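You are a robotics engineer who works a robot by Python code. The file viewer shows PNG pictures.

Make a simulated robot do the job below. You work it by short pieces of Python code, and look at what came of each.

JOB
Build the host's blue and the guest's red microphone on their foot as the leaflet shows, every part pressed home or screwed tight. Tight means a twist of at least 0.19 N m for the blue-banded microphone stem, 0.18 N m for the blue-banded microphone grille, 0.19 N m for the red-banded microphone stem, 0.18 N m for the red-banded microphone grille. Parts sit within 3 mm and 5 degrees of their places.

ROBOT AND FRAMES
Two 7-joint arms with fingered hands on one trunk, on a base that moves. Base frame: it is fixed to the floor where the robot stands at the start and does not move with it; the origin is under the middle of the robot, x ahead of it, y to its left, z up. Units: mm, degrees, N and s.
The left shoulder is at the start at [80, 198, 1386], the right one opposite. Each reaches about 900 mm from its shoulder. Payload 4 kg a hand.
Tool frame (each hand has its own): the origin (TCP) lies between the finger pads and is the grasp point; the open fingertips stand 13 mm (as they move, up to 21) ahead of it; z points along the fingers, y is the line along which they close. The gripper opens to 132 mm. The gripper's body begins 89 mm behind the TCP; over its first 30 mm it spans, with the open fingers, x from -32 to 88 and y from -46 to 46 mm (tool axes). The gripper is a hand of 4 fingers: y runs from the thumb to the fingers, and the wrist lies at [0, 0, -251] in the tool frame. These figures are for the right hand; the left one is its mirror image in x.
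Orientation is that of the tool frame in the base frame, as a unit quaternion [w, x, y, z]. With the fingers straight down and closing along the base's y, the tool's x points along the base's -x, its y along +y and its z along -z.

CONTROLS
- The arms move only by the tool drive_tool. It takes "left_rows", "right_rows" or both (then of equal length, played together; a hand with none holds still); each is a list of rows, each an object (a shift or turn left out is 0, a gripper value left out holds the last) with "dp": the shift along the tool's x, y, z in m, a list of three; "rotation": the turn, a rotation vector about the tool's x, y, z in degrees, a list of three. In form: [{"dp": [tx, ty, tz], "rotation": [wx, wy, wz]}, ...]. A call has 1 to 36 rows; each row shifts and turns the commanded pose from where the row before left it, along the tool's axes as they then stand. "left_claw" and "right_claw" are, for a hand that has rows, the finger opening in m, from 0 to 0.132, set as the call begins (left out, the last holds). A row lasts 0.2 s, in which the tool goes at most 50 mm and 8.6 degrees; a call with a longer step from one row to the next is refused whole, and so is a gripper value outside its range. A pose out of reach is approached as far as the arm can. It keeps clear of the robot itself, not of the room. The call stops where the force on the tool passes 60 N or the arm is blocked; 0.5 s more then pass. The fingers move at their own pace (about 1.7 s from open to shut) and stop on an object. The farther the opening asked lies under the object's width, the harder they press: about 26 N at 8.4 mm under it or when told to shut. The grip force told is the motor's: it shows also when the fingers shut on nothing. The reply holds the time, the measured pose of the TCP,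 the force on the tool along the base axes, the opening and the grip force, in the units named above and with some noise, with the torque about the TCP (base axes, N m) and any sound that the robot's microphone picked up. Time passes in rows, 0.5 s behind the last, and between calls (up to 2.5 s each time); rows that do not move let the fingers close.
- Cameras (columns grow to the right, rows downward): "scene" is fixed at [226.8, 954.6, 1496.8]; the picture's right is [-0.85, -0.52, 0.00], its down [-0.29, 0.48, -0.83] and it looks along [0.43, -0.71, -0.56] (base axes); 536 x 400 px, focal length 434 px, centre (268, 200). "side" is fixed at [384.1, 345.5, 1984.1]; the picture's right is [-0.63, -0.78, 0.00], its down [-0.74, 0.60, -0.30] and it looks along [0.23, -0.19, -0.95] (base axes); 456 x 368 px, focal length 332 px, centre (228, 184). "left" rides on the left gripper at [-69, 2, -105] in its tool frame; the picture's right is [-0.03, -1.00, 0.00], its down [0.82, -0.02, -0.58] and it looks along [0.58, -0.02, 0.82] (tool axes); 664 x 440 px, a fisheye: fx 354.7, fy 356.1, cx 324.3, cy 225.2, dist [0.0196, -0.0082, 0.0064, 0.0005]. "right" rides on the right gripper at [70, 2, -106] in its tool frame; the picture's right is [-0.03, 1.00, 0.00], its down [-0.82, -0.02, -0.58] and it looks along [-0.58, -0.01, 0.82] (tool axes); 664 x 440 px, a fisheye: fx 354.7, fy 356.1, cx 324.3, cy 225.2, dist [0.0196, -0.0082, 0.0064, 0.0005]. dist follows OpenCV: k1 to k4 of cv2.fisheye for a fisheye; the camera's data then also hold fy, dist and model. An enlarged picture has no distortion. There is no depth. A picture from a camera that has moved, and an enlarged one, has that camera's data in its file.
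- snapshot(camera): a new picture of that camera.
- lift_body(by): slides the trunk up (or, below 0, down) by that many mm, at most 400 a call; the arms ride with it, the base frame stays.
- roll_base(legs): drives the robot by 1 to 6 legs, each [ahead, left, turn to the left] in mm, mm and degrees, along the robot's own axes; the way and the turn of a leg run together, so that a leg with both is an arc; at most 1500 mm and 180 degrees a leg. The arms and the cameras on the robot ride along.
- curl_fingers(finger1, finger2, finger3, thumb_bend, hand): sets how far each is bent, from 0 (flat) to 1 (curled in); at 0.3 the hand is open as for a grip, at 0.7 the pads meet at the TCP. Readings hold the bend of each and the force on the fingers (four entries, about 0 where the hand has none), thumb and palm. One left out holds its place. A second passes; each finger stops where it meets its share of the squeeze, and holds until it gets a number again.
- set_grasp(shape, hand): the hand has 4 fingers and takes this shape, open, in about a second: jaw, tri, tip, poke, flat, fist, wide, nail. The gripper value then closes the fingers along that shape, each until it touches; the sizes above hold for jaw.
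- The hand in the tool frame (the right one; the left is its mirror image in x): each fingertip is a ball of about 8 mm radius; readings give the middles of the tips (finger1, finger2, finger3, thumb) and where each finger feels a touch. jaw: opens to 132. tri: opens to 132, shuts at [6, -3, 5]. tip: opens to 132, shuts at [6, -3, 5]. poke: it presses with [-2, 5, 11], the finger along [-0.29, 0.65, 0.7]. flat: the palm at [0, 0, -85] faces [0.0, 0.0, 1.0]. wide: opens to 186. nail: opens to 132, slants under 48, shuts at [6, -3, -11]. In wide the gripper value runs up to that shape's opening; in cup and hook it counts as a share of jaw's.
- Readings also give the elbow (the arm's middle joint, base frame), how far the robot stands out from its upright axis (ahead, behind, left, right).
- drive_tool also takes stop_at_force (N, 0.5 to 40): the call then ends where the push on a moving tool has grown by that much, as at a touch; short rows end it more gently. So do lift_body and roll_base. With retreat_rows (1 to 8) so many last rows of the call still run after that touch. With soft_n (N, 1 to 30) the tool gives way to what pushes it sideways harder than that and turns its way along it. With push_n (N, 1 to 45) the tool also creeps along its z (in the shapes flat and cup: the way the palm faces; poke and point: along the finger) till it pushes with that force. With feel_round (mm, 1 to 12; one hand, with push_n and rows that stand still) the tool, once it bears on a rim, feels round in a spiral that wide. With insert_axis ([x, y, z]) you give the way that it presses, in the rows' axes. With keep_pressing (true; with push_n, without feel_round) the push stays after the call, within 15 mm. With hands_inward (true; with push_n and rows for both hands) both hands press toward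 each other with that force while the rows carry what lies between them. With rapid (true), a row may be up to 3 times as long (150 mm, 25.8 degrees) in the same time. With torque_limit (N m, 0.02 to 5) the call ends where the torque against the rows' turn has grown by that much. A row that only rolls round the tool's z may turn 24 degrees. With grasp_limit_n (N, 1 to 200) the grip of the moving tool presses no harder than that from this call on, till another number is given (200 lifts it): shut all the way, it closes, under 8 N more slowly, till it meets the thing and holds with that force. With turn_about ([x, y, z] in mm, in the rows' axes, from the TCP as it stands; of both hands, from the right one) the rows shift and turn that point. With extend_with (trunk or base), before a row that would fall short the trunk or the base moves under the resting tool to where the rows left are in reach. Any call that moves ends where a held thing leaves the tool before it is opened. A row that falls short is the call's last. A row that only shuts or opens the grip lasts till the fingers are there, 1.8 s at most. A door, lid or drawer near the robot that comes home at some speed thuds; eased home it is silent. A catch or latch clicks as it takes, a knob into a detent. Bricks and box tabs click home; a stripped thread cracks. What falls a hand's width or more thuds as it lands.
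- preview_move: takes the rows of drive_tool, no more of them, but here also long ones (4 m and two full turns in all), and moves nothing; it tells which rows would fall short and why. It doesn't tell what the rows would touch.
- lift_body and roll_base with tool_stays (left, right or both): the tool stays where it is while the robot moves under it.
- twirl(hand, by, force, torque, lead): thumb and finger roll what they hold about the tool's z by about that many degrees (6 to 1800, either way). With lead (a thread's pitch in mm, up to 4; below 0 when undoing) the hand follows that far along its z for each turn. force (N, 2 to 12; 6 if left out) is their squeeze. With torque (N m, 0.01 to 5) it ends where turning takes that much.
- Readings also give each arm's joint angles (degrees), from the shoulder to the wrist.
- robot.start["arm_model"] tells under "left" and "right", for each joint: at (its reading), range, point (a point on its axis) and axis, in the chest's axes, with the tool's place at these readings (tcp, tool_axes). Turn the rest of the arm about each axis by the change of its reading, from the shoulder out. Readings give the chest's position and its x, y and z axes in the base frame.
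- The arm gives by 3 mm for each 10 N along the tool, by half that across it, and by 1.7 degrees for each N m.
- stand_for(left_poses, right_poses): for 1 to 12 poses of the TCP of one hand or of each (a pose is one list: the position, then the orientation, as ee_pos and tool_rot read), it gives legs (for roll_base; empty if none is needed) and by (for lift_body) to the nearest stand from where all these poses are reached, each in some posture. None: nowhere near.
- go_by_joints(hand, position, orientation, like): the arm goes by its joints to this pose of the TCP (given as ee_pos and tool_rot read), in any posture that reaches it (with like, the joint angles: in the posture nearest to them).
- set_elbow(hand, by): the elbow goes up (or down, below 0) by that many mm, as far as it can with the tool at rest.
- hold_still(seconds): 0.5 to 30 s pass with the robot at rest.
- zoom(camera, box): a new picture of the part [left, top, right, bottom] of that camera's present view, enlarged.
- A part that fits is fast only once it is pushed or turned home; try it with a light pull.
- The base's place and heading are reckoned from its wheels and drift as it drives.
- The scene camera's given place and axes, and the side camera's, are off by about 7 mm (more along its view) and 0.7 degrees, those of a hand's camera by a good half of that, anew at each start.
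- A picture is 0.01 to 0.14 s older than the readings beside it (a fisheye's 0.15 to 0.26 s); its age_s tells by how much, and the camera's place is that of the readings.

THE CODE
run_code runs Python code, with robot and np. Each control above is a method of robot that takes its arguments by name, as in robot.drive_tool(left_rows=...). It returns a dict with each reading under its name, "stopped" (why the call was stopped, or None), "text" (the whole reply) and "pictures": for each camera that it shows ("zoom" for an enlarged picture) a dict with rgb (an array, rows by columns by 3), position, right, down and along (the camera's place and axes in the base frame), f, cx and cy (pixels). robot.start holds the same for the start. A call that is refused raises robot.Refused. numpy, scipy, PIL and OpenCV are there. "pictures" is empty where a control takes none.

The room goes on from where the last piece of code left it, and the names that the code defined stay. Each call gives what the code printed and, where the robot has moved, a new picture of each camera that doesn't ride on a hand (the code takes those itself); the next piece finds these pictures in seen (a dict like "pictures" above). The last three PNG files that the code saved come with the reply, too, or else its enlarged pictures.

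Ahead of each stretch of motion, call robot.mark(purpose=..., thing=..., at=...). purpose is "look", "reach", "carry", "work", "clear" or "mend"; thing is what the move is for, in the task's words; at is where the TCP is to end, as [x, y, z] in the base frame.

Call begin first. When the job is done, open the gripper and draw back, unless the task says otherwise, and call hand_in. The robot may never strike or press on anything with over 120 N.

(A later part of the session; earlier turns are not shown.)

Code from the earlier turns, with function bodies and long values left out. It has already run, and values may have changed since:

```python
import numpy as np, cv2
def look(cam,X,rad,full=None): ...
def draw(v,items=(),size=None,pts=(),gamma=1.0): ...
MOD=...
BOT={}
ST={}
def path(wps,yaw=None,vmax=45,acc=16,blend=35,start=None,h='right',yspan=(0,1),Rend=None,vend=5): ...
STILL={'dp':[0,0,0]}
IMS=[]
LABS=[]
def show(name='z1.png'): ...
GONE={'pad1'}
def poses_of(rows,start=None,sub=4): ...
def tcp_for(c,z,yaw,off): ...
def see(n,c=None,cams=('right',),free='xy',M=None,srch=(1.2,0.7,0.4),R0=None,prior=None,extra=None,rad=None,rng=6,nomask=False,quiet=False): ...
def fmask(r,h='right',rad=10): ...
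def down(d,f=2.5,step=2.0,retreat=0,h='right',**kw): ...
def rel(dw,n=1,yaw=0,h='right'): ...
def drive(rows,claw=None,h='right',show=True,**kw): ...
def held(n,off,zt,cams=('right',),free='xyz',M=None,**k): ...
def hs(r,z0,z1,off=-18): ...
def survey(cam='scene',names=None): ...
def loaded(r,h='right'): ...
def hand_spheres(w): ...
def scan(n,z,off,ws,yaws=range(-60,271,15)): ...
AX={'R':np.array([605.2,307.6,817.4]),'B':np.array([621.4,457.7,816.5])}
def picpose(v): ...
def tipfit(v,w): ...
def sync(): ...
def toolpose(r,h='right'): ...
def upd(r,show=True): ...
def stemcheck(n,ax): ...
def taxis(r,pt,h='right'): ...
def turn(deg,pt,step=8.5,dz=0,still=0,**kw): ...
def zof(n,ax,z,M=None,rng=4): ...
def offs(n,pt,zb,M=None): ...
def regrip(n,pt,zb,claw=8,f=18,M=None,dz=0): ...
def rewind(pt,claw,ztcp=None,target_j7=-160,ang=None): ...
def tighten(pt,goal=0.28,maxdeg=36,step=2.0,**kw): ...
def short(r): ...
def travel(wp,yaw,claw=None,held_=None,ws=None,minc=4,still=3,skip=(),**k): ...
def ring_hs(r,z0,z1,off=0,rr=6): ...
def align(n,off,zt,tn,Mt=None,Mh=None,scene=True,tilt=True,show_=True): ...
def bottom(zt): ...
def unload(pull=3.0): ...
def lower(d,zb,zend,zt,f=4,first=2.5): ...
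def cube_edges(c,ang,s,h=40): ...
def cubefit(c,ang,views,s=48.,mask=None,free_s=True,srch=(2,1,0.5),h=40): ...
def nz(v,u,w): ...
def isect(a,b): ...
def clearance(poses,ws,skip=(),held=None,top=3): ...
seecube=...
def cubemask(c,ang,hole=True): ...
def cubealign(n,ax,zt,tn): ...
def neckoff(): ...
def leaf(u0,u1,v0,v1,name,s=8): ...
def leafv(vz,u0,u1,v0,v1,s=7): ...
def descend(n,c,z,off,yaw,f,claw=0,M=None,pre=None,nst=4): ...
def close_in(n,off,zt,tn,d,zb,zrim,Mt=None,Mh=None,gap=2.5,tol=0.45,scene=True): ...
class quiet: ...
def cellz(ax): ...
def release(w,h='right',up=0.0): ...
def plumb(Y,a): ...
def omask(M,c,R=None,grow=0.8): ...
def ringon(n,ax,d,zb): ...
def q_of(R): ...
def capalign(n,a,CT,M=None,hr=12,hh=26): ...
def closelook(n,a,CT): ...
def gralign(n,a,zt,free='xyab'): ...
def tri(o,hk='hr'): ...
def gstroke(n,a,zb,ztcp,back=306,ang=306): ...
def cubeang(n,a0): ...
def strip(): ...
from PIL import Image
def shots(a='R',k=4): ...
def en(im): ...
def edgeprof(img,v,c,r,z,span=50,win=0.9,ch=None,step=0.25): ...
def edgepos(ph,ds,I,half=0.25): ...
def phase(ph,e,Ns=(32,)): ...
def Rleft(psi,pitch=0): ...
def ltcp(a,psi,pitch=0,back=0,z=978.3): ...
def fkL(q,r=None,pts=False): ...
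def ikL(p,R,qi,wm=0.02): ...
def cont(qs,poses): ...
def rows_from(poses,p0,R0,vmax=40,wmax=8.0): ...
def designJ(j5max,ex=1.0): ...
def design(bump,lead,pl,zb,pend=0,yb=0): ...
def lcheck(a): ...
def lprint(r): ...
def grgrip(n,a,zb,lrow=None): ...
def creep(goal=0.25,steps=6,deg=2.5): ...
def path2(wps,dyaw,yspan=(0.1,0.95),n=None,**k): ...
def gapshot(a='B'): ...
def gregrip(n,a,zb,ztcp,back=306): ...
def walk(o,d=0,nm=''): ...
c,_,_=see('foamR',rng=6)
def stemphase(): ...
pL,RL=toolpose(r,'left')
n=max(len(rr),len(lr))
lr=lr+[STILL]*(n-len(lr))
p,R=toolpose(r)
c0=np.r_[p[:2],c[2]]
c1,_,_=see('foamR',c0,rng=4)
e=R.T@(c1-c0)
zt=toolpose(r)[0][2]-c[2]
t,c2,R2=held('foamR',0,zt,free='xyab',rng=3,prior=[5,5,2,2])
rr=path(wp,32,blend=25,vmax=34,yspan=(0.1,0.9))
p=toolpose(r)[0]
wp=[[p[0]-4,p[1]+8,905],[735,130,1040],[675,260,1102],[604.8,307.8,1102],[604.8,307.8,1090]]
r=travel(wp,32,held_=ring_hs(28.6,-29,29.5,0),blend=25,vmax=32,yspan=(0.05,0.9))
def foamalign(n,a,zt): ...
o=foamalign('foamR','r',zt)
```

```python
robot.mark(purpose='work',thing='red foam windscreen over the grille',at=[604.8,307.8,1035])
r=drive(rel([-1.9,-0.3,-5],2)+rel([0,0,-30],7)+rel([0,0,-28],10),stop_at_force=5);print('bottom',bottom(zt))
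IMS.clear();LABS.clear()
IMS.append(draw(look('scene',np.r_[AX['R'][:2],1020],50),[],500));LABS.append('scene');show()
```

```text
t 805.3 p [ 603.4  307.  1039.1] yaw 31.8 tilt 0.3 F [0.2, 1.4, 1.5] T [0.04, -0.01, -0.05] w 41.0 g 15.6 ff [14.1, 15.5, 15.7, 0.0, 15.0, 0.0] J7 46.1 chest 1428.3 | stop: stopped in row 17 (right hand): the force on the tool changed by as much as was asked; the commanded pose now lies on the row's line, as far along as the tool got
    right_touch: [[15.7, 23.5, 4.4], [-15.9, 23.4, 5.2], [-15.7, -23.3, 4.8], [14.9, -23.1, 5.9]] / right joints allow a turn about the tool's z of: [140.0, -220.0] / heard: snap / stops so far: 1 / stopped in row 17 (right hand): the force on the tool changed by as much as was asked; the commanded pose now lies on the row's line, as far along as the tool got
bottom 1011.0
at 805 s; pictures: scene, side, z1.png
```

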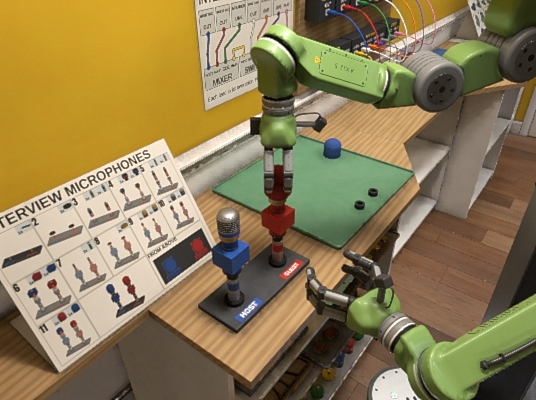

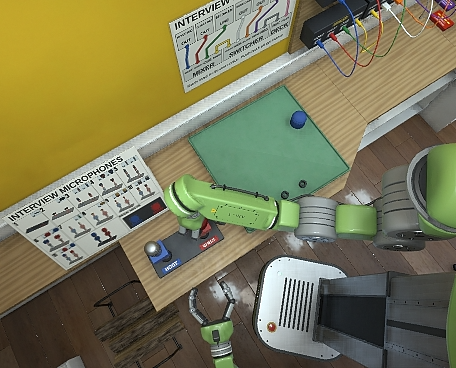

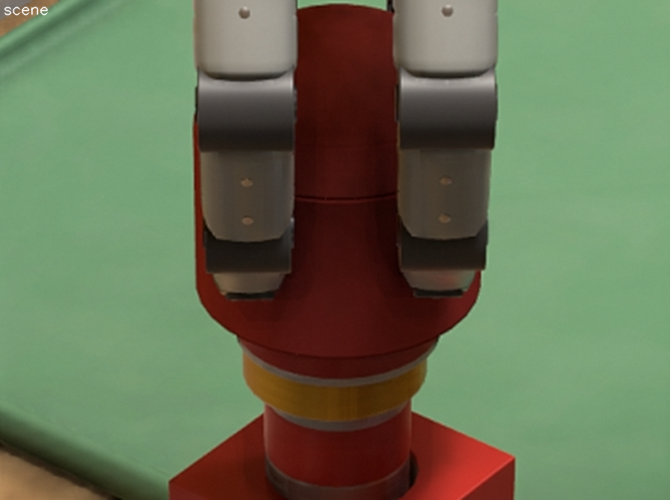

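```python
r=drive([STILL]*4,push_n=9);print('bottom',bottom(zt));r=unload(2.0);print('bottom',bottom(zt))
robot.mark(purpose='clear',thing='red foam windscreen',at=[604.8,307.8,1100])
r=release(68);BOT['foamr']=np.r_[AX['R'][:2],1011.0]
IMS.clear();LABS.clear()
see('foamr',free='xyz',rng=3);see('foamB',cams=('scene','side'));show()
p=toolpose(r)[0];c=BOT['foamB']+[1.8,-0.8,0]
scan('foamB',836,0,[68],range(-30,91,15))
wp=[[p[0],p[1],1100],[700,215,1095],[745,-20,1000],[c[0],c[1],915]]
rr=path(wp,-5,blend=25,vmax=34,yspan=(0.12,0.92))
print(robot.preview_move(right_rows=rr)['text'][:400]);print(clearance(poses_of(rr),[68],top=4))
print(robot.preview_move(right_rows=path(wp+[[c[0],c[1],836]],-5,blend=25,vmax=34,yspan=(0.12,0.8)))['text'][:300])
```

```text
t 806.6 p [ 604.1  306.7 1039.6] yaw 31.7 tilt 0.0 F [0.0, 0.6, 10.1] T [0.01, 0.07, -0.05] w 41.1 g 14.7 ff [15.2, 15.5, 16.0, 0.0, 16.2, 0.0] J7 46.4 chest 1428.1 | stop: None
    left_mean force: [0.06, 0.01, 0.0] / right_mean force: [-0.15, 0.94, 7.98] / right_touch: [[16.1, 22.8, 3.9], [-15.2, 24.7, 4.5], [-16.2, -22.7, 4.7], [14.9, -23.2, 4.8]] / right joints allow a turn about the tool's z of: [140.0, -230.0] / stops so far: 1
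bottom 1010.9
t 807.9 p [ 604.2  308.4 1039.8] yaw 31.7 tilt 0.1 F [0.3, 3.0, -1.5] T [0.08, 0.04, -0.04] w 40.8 g 15.2 ff [14.7, 15.5, 15.5, 0.1, 14.5, 0.1] J7 46.1 chest 1429.0 | stop: None
    left_mean force: [0.2, -0.09, 0.22] / right_mean force: [0.46, 2.67, -1.94] / right_touch: [[16.1, 23.4, 3.7], [-16.4, 24.6, 5.3], [-15.6, -23.0, 4.9], [15.5, -22.7, 4.9]] / right joints allow a turn about the tool's z of: [140.0, -220.0] / stops so far: 1
    pull [0.46, 2.67, -1.94]
bottom 1011.4
t 809.6 p [ 604.   305.8 1040.5] yaw 31.7 tilt 0.1 F [-0.5, -0.6, 0.0] T [0.0, -0.02, -0.01] w 67.6 g 0.2 ff [0.1, 0.0, 0.1, 0.0, 0.1, 0.1] J7 45.9 chest 1427.8 | stop: None
    left_mean force: [0.15, -0.14, 0.15] / right_mean force: [0.33, 0.85, -0.52] / right joints allow a turn about the tool's z of: [140.0, -220.0] / stops so far: 1
see foamr ('right',) [ 604.27  307.49 1010.91] d [-0.53  0.19 -0.09] tilt [0. 0.] med 0.03 inl 0.83
see foamB ('scene', 'side') [ 723.6  -245.33  807.51] d [0.01 0.07 0.  ] tilt [0. 0.] med 0.04 inl 0.6
foamB 0 -30:74 -15:78 0:83 15:81 30:74 45:73 60:75 75:72 90:77
every row is in reach
right fingertips at the last pose, as now bent (base frame): [[711.0, -200.0, 912.0], [747.0, -203.0, 912.0], [740.0, -287.0, 912.0], [703.0, -284.0, 912.0]]
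[('foamr', 5.8), ('grr', 13.7), ('capr', 23.2), ('cellpr', 30.2)]
every row is in reach
right fingertips at the last pose, as now bent (base frame): [[711.0, -200.0, 833.0], [747.0, -203.0, 833.0], [740.0, -287.0, 833.0], [703.0, -284.0, 833.0]]
at 810 s; pictures: scene, side, z1.png
```

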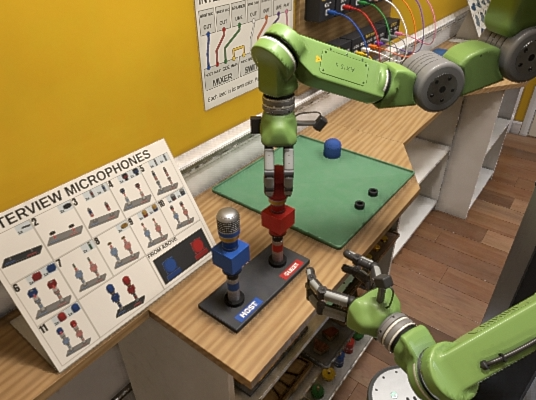

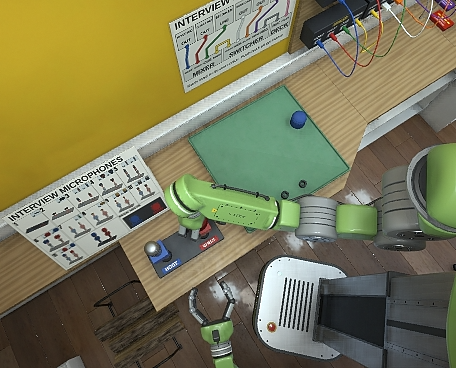

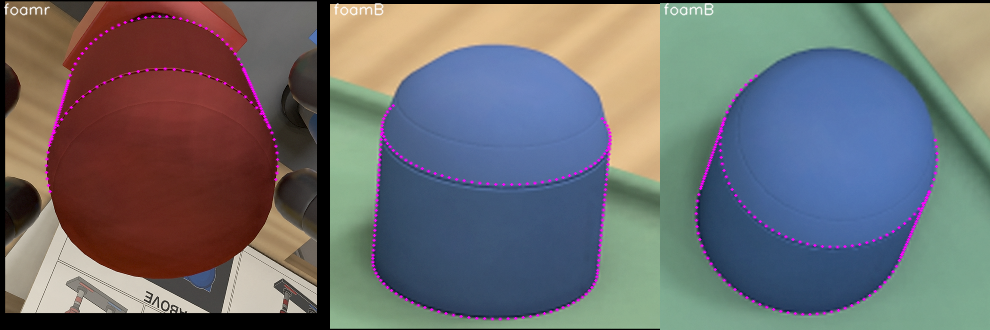

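```python
robot.mark(purpose='reach',thing='blue foam windscreen',at=[c[0],c[1],836])
r=travel(wp,0,blend=25,vmax=34,yspan=(0.12,0.92))
IMS.clear();LABS.clear()
c,_,_=see('foamB',rng=6);BOT['foamB']=c.copy()
assert np.linalg.norm(c[:2]-[725.4,-246.2])<6
zt=descend('foamB',c,836,0,0,15,claw=25,nst=4);print(zt)
t,c2,R2=held('foamB',0,zt,free='xyab',rng=3,prior=[5,5,2,2]);show();GONE.add('foamB')
```

```text
clear [('foamr', 5.6), ('grr', 13.5), ('capr', 23.0), ('cellpr', 30.1)]
t 815.5 p [ 726.5 -244.2  916.2] yaw 0.2 tilt 0.5 F [0.5, 0.1, 0.0] T [-0.01, -0.02, 0.03] w 67.6 g 0.0 ff [0.0, 0.0, 0.0, 0.0, 0.0, 0.0] J7 23.5 chest 1430.6 | stop: None
    left_mean force: [-0.42, 0.24, -0.02] / right_mean force: [0.0, 0.01, -0.05] / right joints allow a turn about the tool's z of: [150.0, -200.0] / stops so far: 1
see foamB ('right',) [ 722.89 -246.28  807.51] d [-0.7  -0.88  0.  ] tilt [0. 0.] med 0.07 inl 0.85
t 817.4 p [ 723.9 -247.8  837.4] yaw -0.2 tilt 0.3 F [0.0, 0.1, -0.3] T [-0.02, -0.01, 0.0] w 67.6 g 0.1 ff [0.0, 0.0, 0.0, 0.0, 0.0, 0.1] J7 30.4 chest 1430.6 | stop: None
    left_mean force: [0.31, 0.04, 0.01] / right_mean force: [0.25, 0.28, 0.17] / right joints allow a turn about the tool's z of: [140.0, -200.0] / stops so far: 1
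    off [-0.81 -1.09]
t 818.8 p [ 724.5 -247.9  835.2] yaw -0.3 tilt 0.4 F [-0.3, 0.5, -0.3] T [0.03, 0.02, -0.03] w 41.5 g 15.6 ff [11.3, 14.1, 10.8, 0.1, 13.7, 0.1] J7 30.6 chest 1430.6 | stop: None
    left_mean force: [-0.04, 0.16, -0.07] / right_mean force: [-0.1, 0.05, 0.08] / right_touch: [[15.7, 23.0, 5.0], [-15.8, 24.3, 5.6], [-15.0, -23.9, 5.4], [17.3, -22.5, 4.8]] / right joints allow a turn about the tool's z of: [140.0, -200.0] / stops so far: 1
27.707464723776297
see foamB ('right',) [ 725.31 -247.68  807.52] d [0.68 0.04 0.  ] tilt [ 0.1 -0.6] med 0.04 inl 0.54
   in tool [-0.68  0.04 27.71] axis [ 0.007  0.003 -1.   ]
at 819 s; pictures: scene, side, z1.png
```

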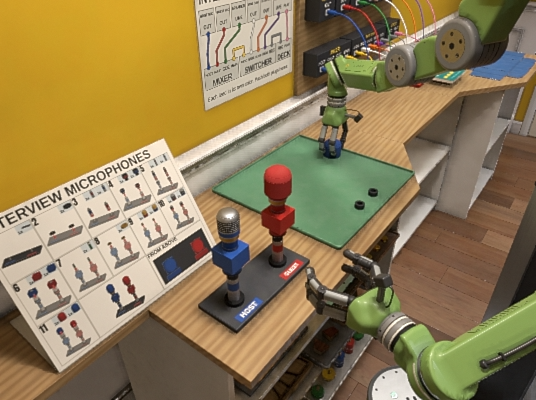

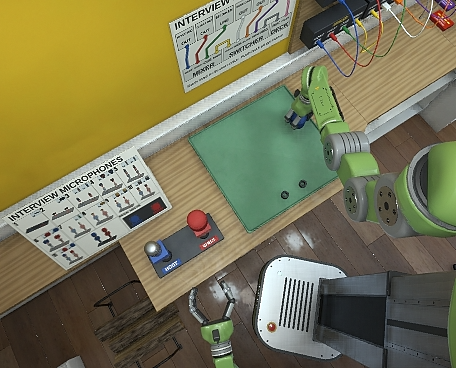

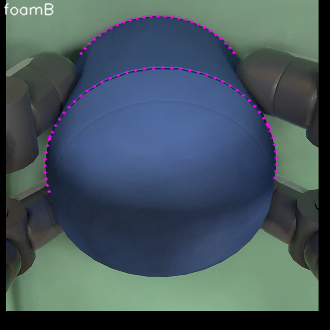

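```python
IMS.clear();LABS.clear()
robot.mark(purpose='carry',thing='blue foam windscreen to the host microphone',at=[621.5,456.5,1038])
p=toolpose(ST['r'])[0]
wp=[[p[0],p[1]+3,890],[745,0,1010],[712,300,1100],[621.5,456.5,1102],[621.5,456.5,1089]]
r=travel(wp,38,held_=ring_hs(28.6,-30,28,0),blend=25,vmax=36,yspan=(0.1,0.9))
o=foamalign('foamB','b',zt)
try: d=tri(o)
except Exception as ex: print(ex)
show()
```

```text
clear [('grb', 13.6), ('capb', 29.3), ('foamr', 39.2), ('cellpb', 43.3)]
t 825.3 p [ 619.1  456.2 1088.1] yaw 38.4 tilt 0.2 F [0.4, 0.4, 0.7] T [-0.01, 0.01, 0.04] w 41.1 g 14.6 ff [11.8, 14.6, 12.4, 0.0, 14.2, 0.0] J7 52.2 chest 1429.8 | stop: None
    left_mean force: [-0.3, -0.03, 0.1] / right_mean force: [0.21, 0.08, -0.03] / right_touch: [[15.8, 23.2, 5.0], [-16.6, 24.2, 5.3], [-15.8, -24.4, 5.6], [16.5, -22.5, 4.2]] / right joints allow a turn about the tool's z of: [140.0, -230.0] / stops so far: 1
see foamB ('right',) [ 619.52  456.78 1060.38] d [0.39 0.6  0.  ] tilt [0. 0.] med 0.08 inl 0.48
   in tool [-0.68  0.23 27.71] axis [ 0.    -0.003 -1.   ]
see grb ('right',) [ 621.73  456.65 1000.1 ] d [0.03 0.35 0.  ] tilt [0. 0.] med 0.06 inl 0.3
see bodyb ('right',) [624.8  455.78 905.3 ] d [ 3.1  -0.52  0.  ] tilt [0. 0.] med 0.09 inl 0.14
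see foamB ('scene',) [ 619.3   454.2  1060.38] d [-0.22 -2.57  0.  ] tilt [0. 0.] med 0.04 inl 0.17
see grb ('scene',) [ 621.59  454.78 1000.1 ] d [-0.11 -1.52  0.  ] tilt [0. 0.] med 0.09 inl 0.45
hr - hc [ 2.21 -0.13]
hb - hc [ 5.28 -0.99]
sn - sc [2.29 0.58]
=> shift [2.58 0.17] res [ 0.  -0.1 -0.4  0.2]
at 825 s; pictures: scene, side, z1.png
```

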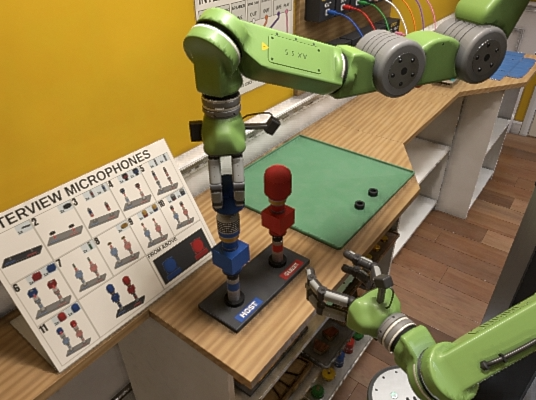

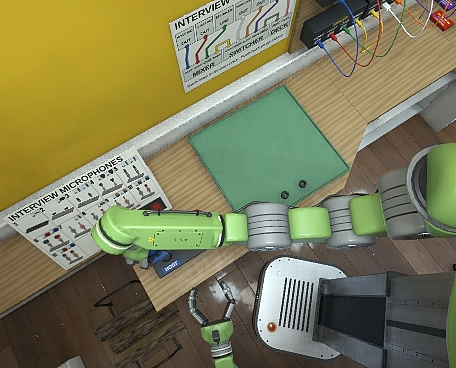

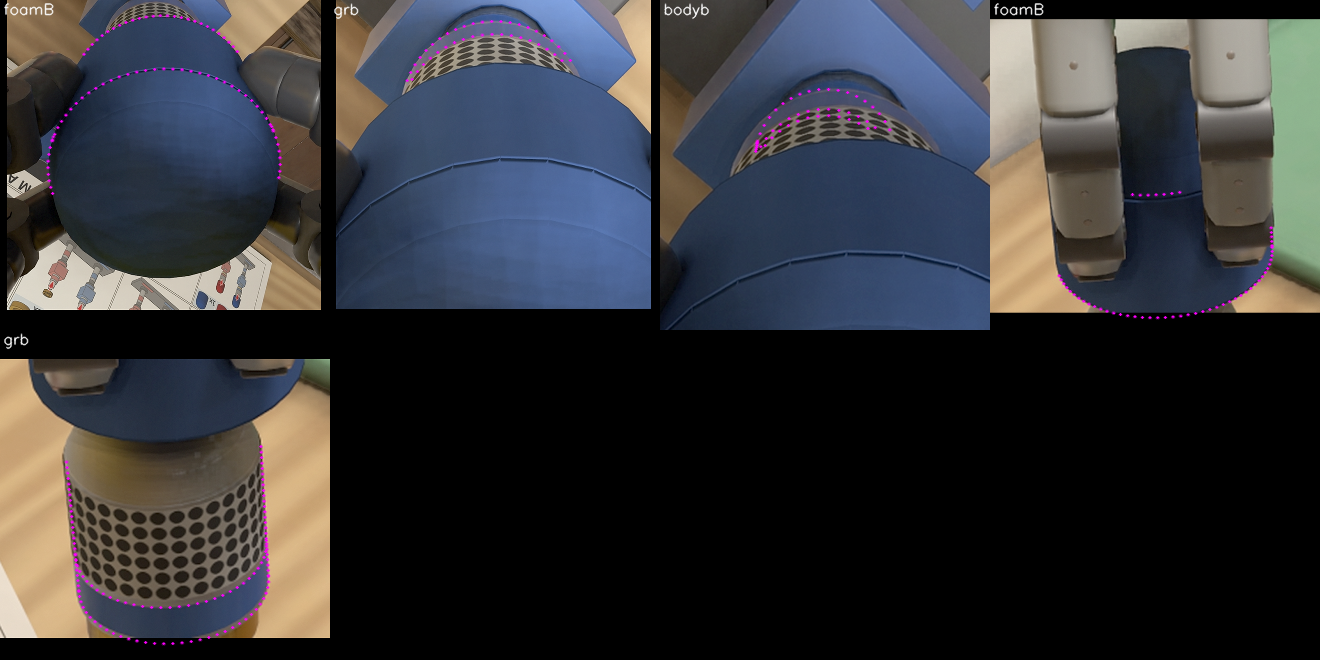

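```python
robot.mark(purpose='work',thing='blue foam windscreen over the grille',at=[621.5,456.5,1038])
r=drive(rel([2.0,0.1,-6],2)+rel([0,0,-32],7)+rel([0,0,-18],7),stop_at_force=5);print('bottom',bottom(zt))
IMS.clear();LABS.clear()
IMS.append(draw(look('scene',np.r_[AX['B'][:2],1020],50),[],500));LABS.append('scene');show()
```

```text
t 829.0 p [ 621.   456.4 1039.5] yaw 38.3 tilt 0.1 F [-0.4, -0.5, -0.7] T [0.01, 0.04, -0.02] w 41.8 g 15.2 ff [13.7, 15.0, 14.4, 0.0, 14.1, 0.0] J7 57.9 chest 1429.8 | stop: stopped in row 16 (right hand): the force on the tool changed by as much as was asked; the commanded pose now lies on the row's line, as far along as the tool got
    right_touch: [[15.3, 22.7, 3.9], [-16.1, 23.5, 5.5], [-16.3, -23.9, 4.5], [17.5, -22.7, 3.6]] / right joints allow a turn about the tool's z of: [120.0, -240.0] / heard: snap / stops so far: 1 / stopped in row 16 (right hand): the force on the tool changed by as much as was asked; the commanded pose now lies on the row's line, as far along as the tool got
bottom 1012.1
at 829 s; pictures: scene, side, z1.png
```

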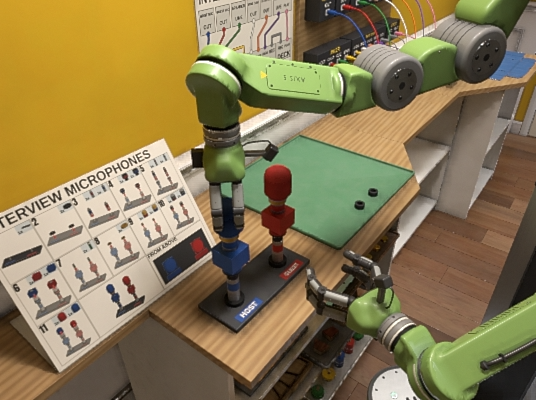

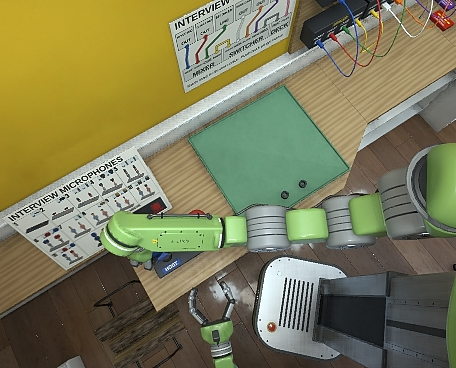

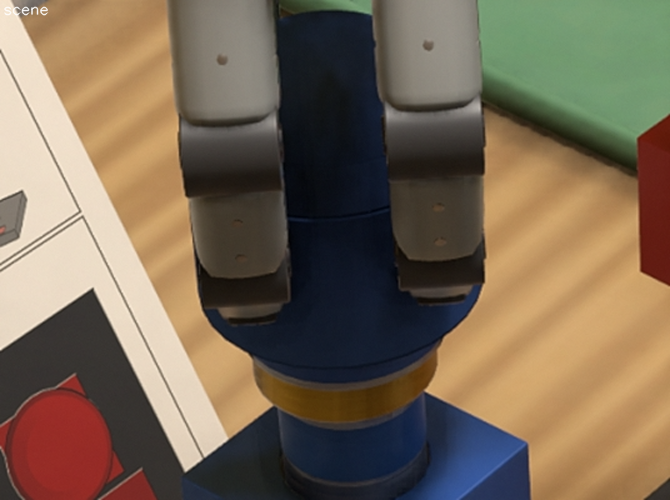

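```python
r=drive([STILL]*4,push_n=9);print('bottom',bottom(zt));r=unload(2.0);print('bottom',bottom(zt))
robot.mark(purpose='clear',thing='blue foam windscreen',at=[740,60,1080])
r=release(68);BOT['foamb']=np.r_[AX['B'][:2],1010.8]
IMS.clear();LABS.clear()
see('foamb',free='xyz',rng=3)
p=toolpose(r)[0]
r=travel([[p[0],p[1],1108],[725,310,1110],[745,60,1085]],15,blend=25,vmax=36,yspan=(0.2,0.95),still=2)
IMS.clear();LABS.clear()
for n,a0 in (('cuber',82.5),('cubeb',84.5)):
    seecube(n,BOT[n],a0,cams=('scene',))
for a in 'RB':
    for n in ('foam','ring','clip','stem'):
        nn=n+a.lower()
        try: zof(nn,a,BOT[nn][2])
        except Exception as ex: print(nn,ex)
IMS.clear();LABS.clear()
for a in 'BR':
    IMS.append(draw(look('scene',np.r_[AX[a][:2],940],135),[],700));LABS.append(a)
show()
```

```text
t 830.3 p [ 620.3  457.6 1038.9] yaw 38.3 tilt 0.3 F [-0.9, -1.6, 10.3] T [0.0, 0.01, 0.0] w 42.2 g 15.0 ff [14.1, 15.0, 14.8, 0.1, 15.2, 0.1] J7 58.3 chest 1431.2 | stop: None
    left_mean force: [0.24, -0.05, -0.02] / right_mean force: [-0.38, -0.22, 8.01] / right_touch: [[14.8, 23.3, 3.7], [-16.1, 23.9, 4.1], [-15.6, -23.4, 4.1], [17.4, -22.8, 4.4]] / right joints allow a turn about the tool's z of: [120.0, -240.0] / stops so far: 1
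bottom 1010.8
t 831.6 p [ 621.3  456.8 1039.5] yaw 38.3 tilt 0.2 F [0.9, 0.1, 0.5] T [0.05, -0.07, 0.03] w 42.1 g 14.9 ff [13.1, 15.4, 14.4, 0.0, 14.0, 0.1] J7 57.7 chest 1430.7 | stop: None
    left_mean force: [0.05, 0.05, 0.19] / right_mean force: [0.45, 0.78, 0.31] / right_touch: [[14.7, 23.4, 4.3], [-15.4, 23.9, 5.0], [-16.3, -24.6, 3.9], [16.3, -23.7, 3.7]] / right joints allow a turn about the tool's z of: [120.0, -240.0] / stops so far: 1
    pull [0.45, 0.78, 0.31]
bottom 1012.1
t 833.3 p [ 621.   456.4 1039.6] yaw 38.3 tilt 0.3 F [-0.5, 0.1, 0.3] T [-0.01, 0.01, 0.02] w 67.1 g 0.0 ff [0.0, 0.0, 0.0, 0.0, 0.2, 0.0] J7 57.6 chest 1430.7 | stop: None
    left_mean force: [-0.02, -0.18, -0.04] / right_mean force: [0.2, 0.38, 0.23] / right joints allow a turn about the tool's z of: [120.0, -240.0] / stops so far: 1
see foamb ('right',) [ 621.89  457.73 1011.99] d [0.19 1.43 1.19] tilt [0. 0.] med 0.04 inl 0.93
   clear [('foamb', 6.1), ('grb', 14.0), ('capb', 23.4), ('cellpb', 30.3)]
t 837.8 p [ 743.8   61.4 1085.4] yaw 15.1 tilt 0.2 F [0.4, -0.1, 0.1] T [0.01, 0.02, -0.02] w 67.3 g 0.0 ff [0.0, 0.1, 0.0, 0.0, 0.0, 0.0] J7 21.1 chest 1434.7 | stop: None
    left_mean force: [0.17, 0.07, 0.06] / right_mean force: [0.14, 0.15, 0.05] / right joints allow a turn about the tool's z of: [160.0, -200.0] / stops so far: 1
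cube cuber hole [603.6  308.13 926.2 ] 0.51 edges [603.48 308.12 926.2 ] angle 82.92 med 0.04
cube cubeb hole [620.92 456.16 925.5 ] 0.53 edges [620.96 456.21 925.5 ] angle 84.41 med 0.04
    z of foamr 1011.15 inl 0.54
    z of ringr 986.12 inl 0.15
    z of clipr 882.36 inl 0.2
    z of stemr 827.68 inl 0.44
    z of foamb 1010.36 inl 0.31
    z of ringb 987.78 inl 0.19
    z of clipb 885.64 inl 0.21
    z of stemb 826.52 inl 0.49
at 838 s; pictures: scene, side, z1.png
```

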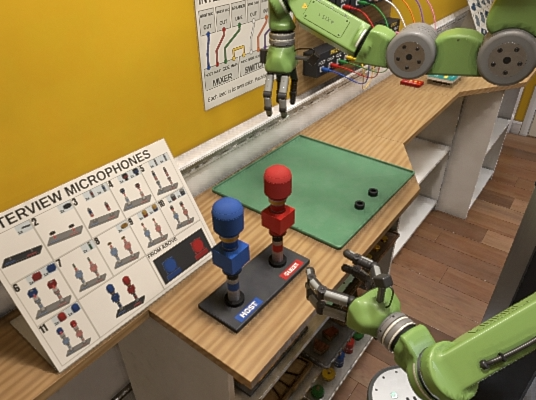

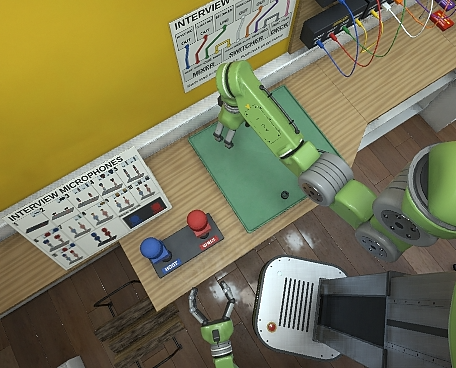

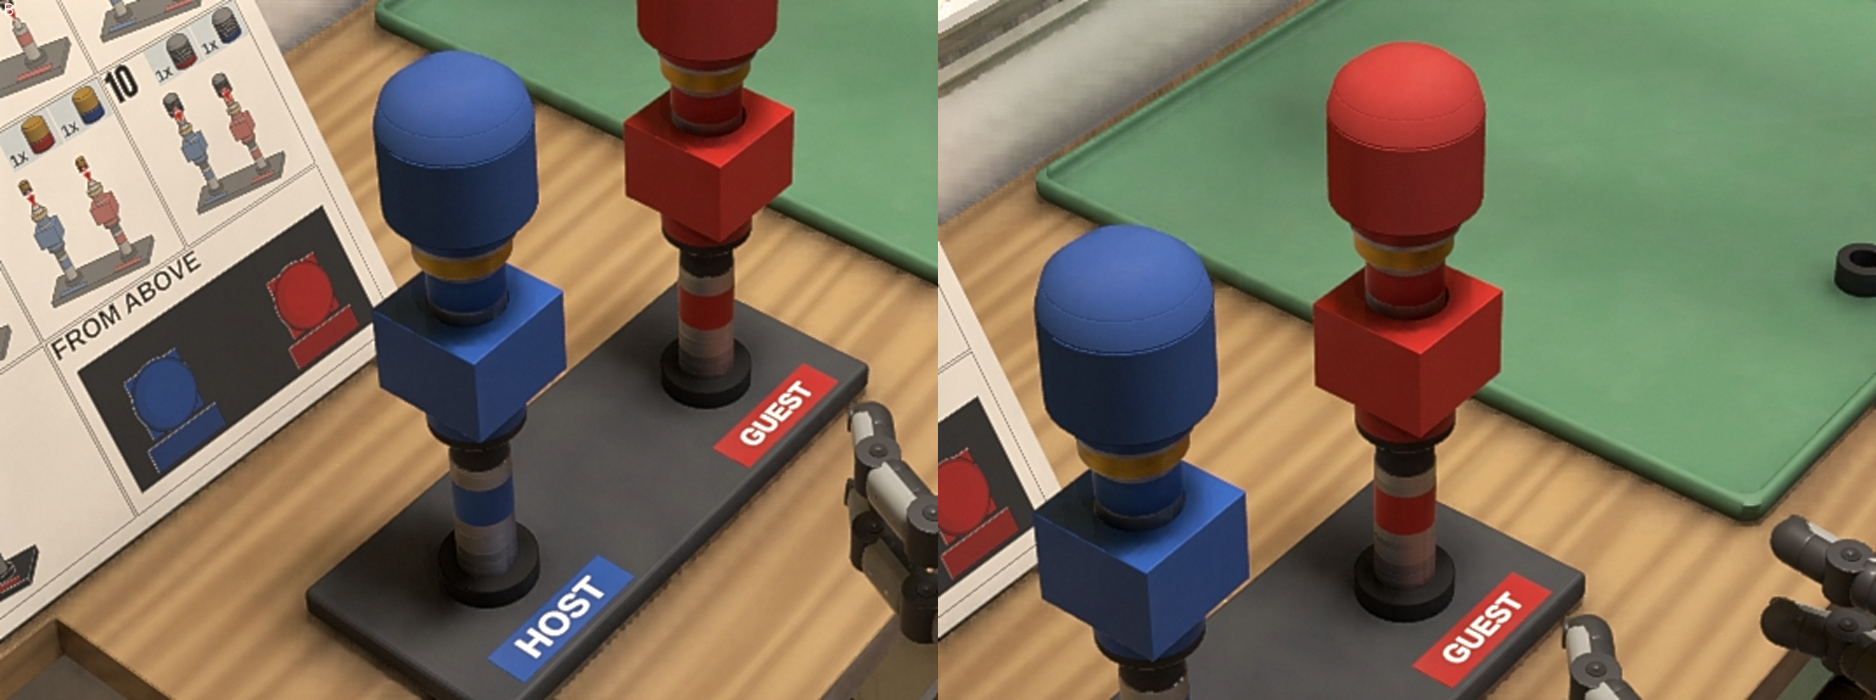

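```python
ims=[]
for box in ([0,160,110,242],[80,135,190,217],[10,225,120,307],[100,190,215,276],[25,290,135,372],[330,170,400,222]):
    ims.append(np.array(Image.fromarray(robot.zoom(camera='scene',box=box)['pictures']['zoom']['rgb']).resize((600,448))))
Image.fromarray(np.vstack([np.hstack(ims[:3]),np.hstack(ims[3:])])).save('z1.png')
r=ST['r'];print(r['left_ee_pos'],r['right_ee_pos'],r['left_width'],r['right_width'],r['left_finger forces'],r['right_finger forces'])
for n in ('holder1','holder2'):
    try: see(n,cams=('scene',),rng=5)
    except Exception as ex: print(n,ex)
```

```text
[436.1, 400.6, 943.4] [742.0, 62.1, 1085.6] 68.5 67.3 [0.0, 0.1, 0.0, 0.0, 0.0, 0.0] [0.0, 0.1, 0.0, 0.0, 0.0, 0.0]
see holder1 ('scene',) [531.93 -11.43 806.75] d [ 0.62 -2.38  0.  ] tilt [0. 0.] med 0.06 inl 0.46
see holder2 ('scene',) [522.94 -90.17 807.09] d [ 0.47 -2.48  0.  ] tilt [0. 0.] med 0.07 inl 0.57
at 838 s; pictures: z1.png
```

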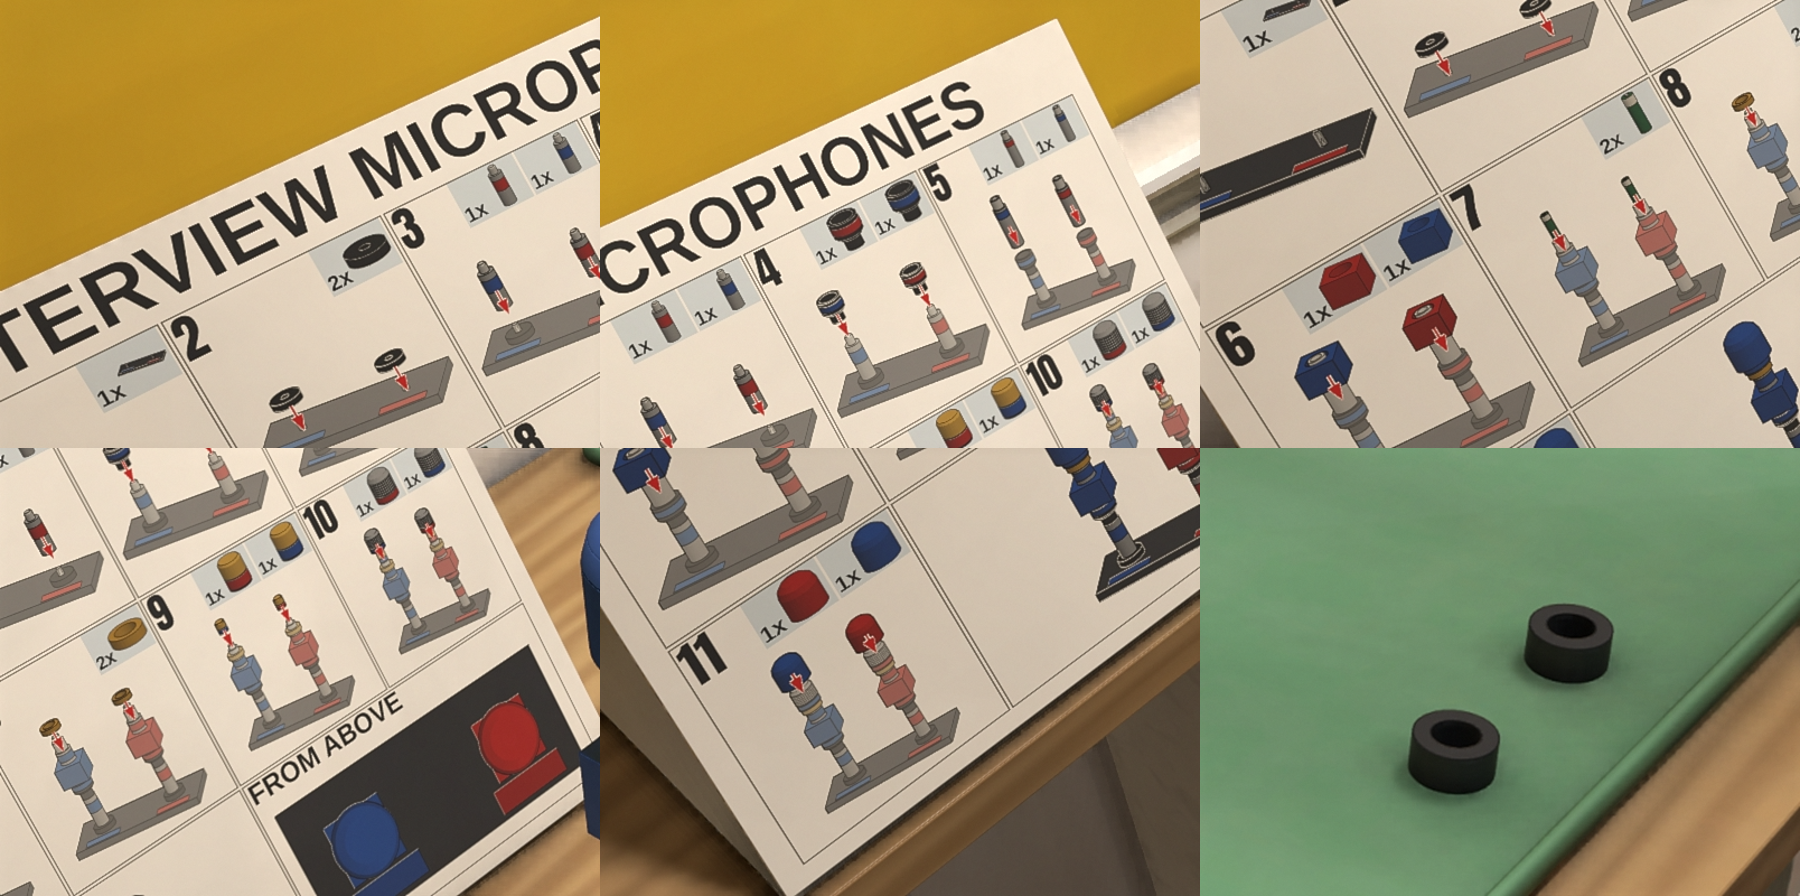

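Request:
hand_in()

```text
Handed in.
```

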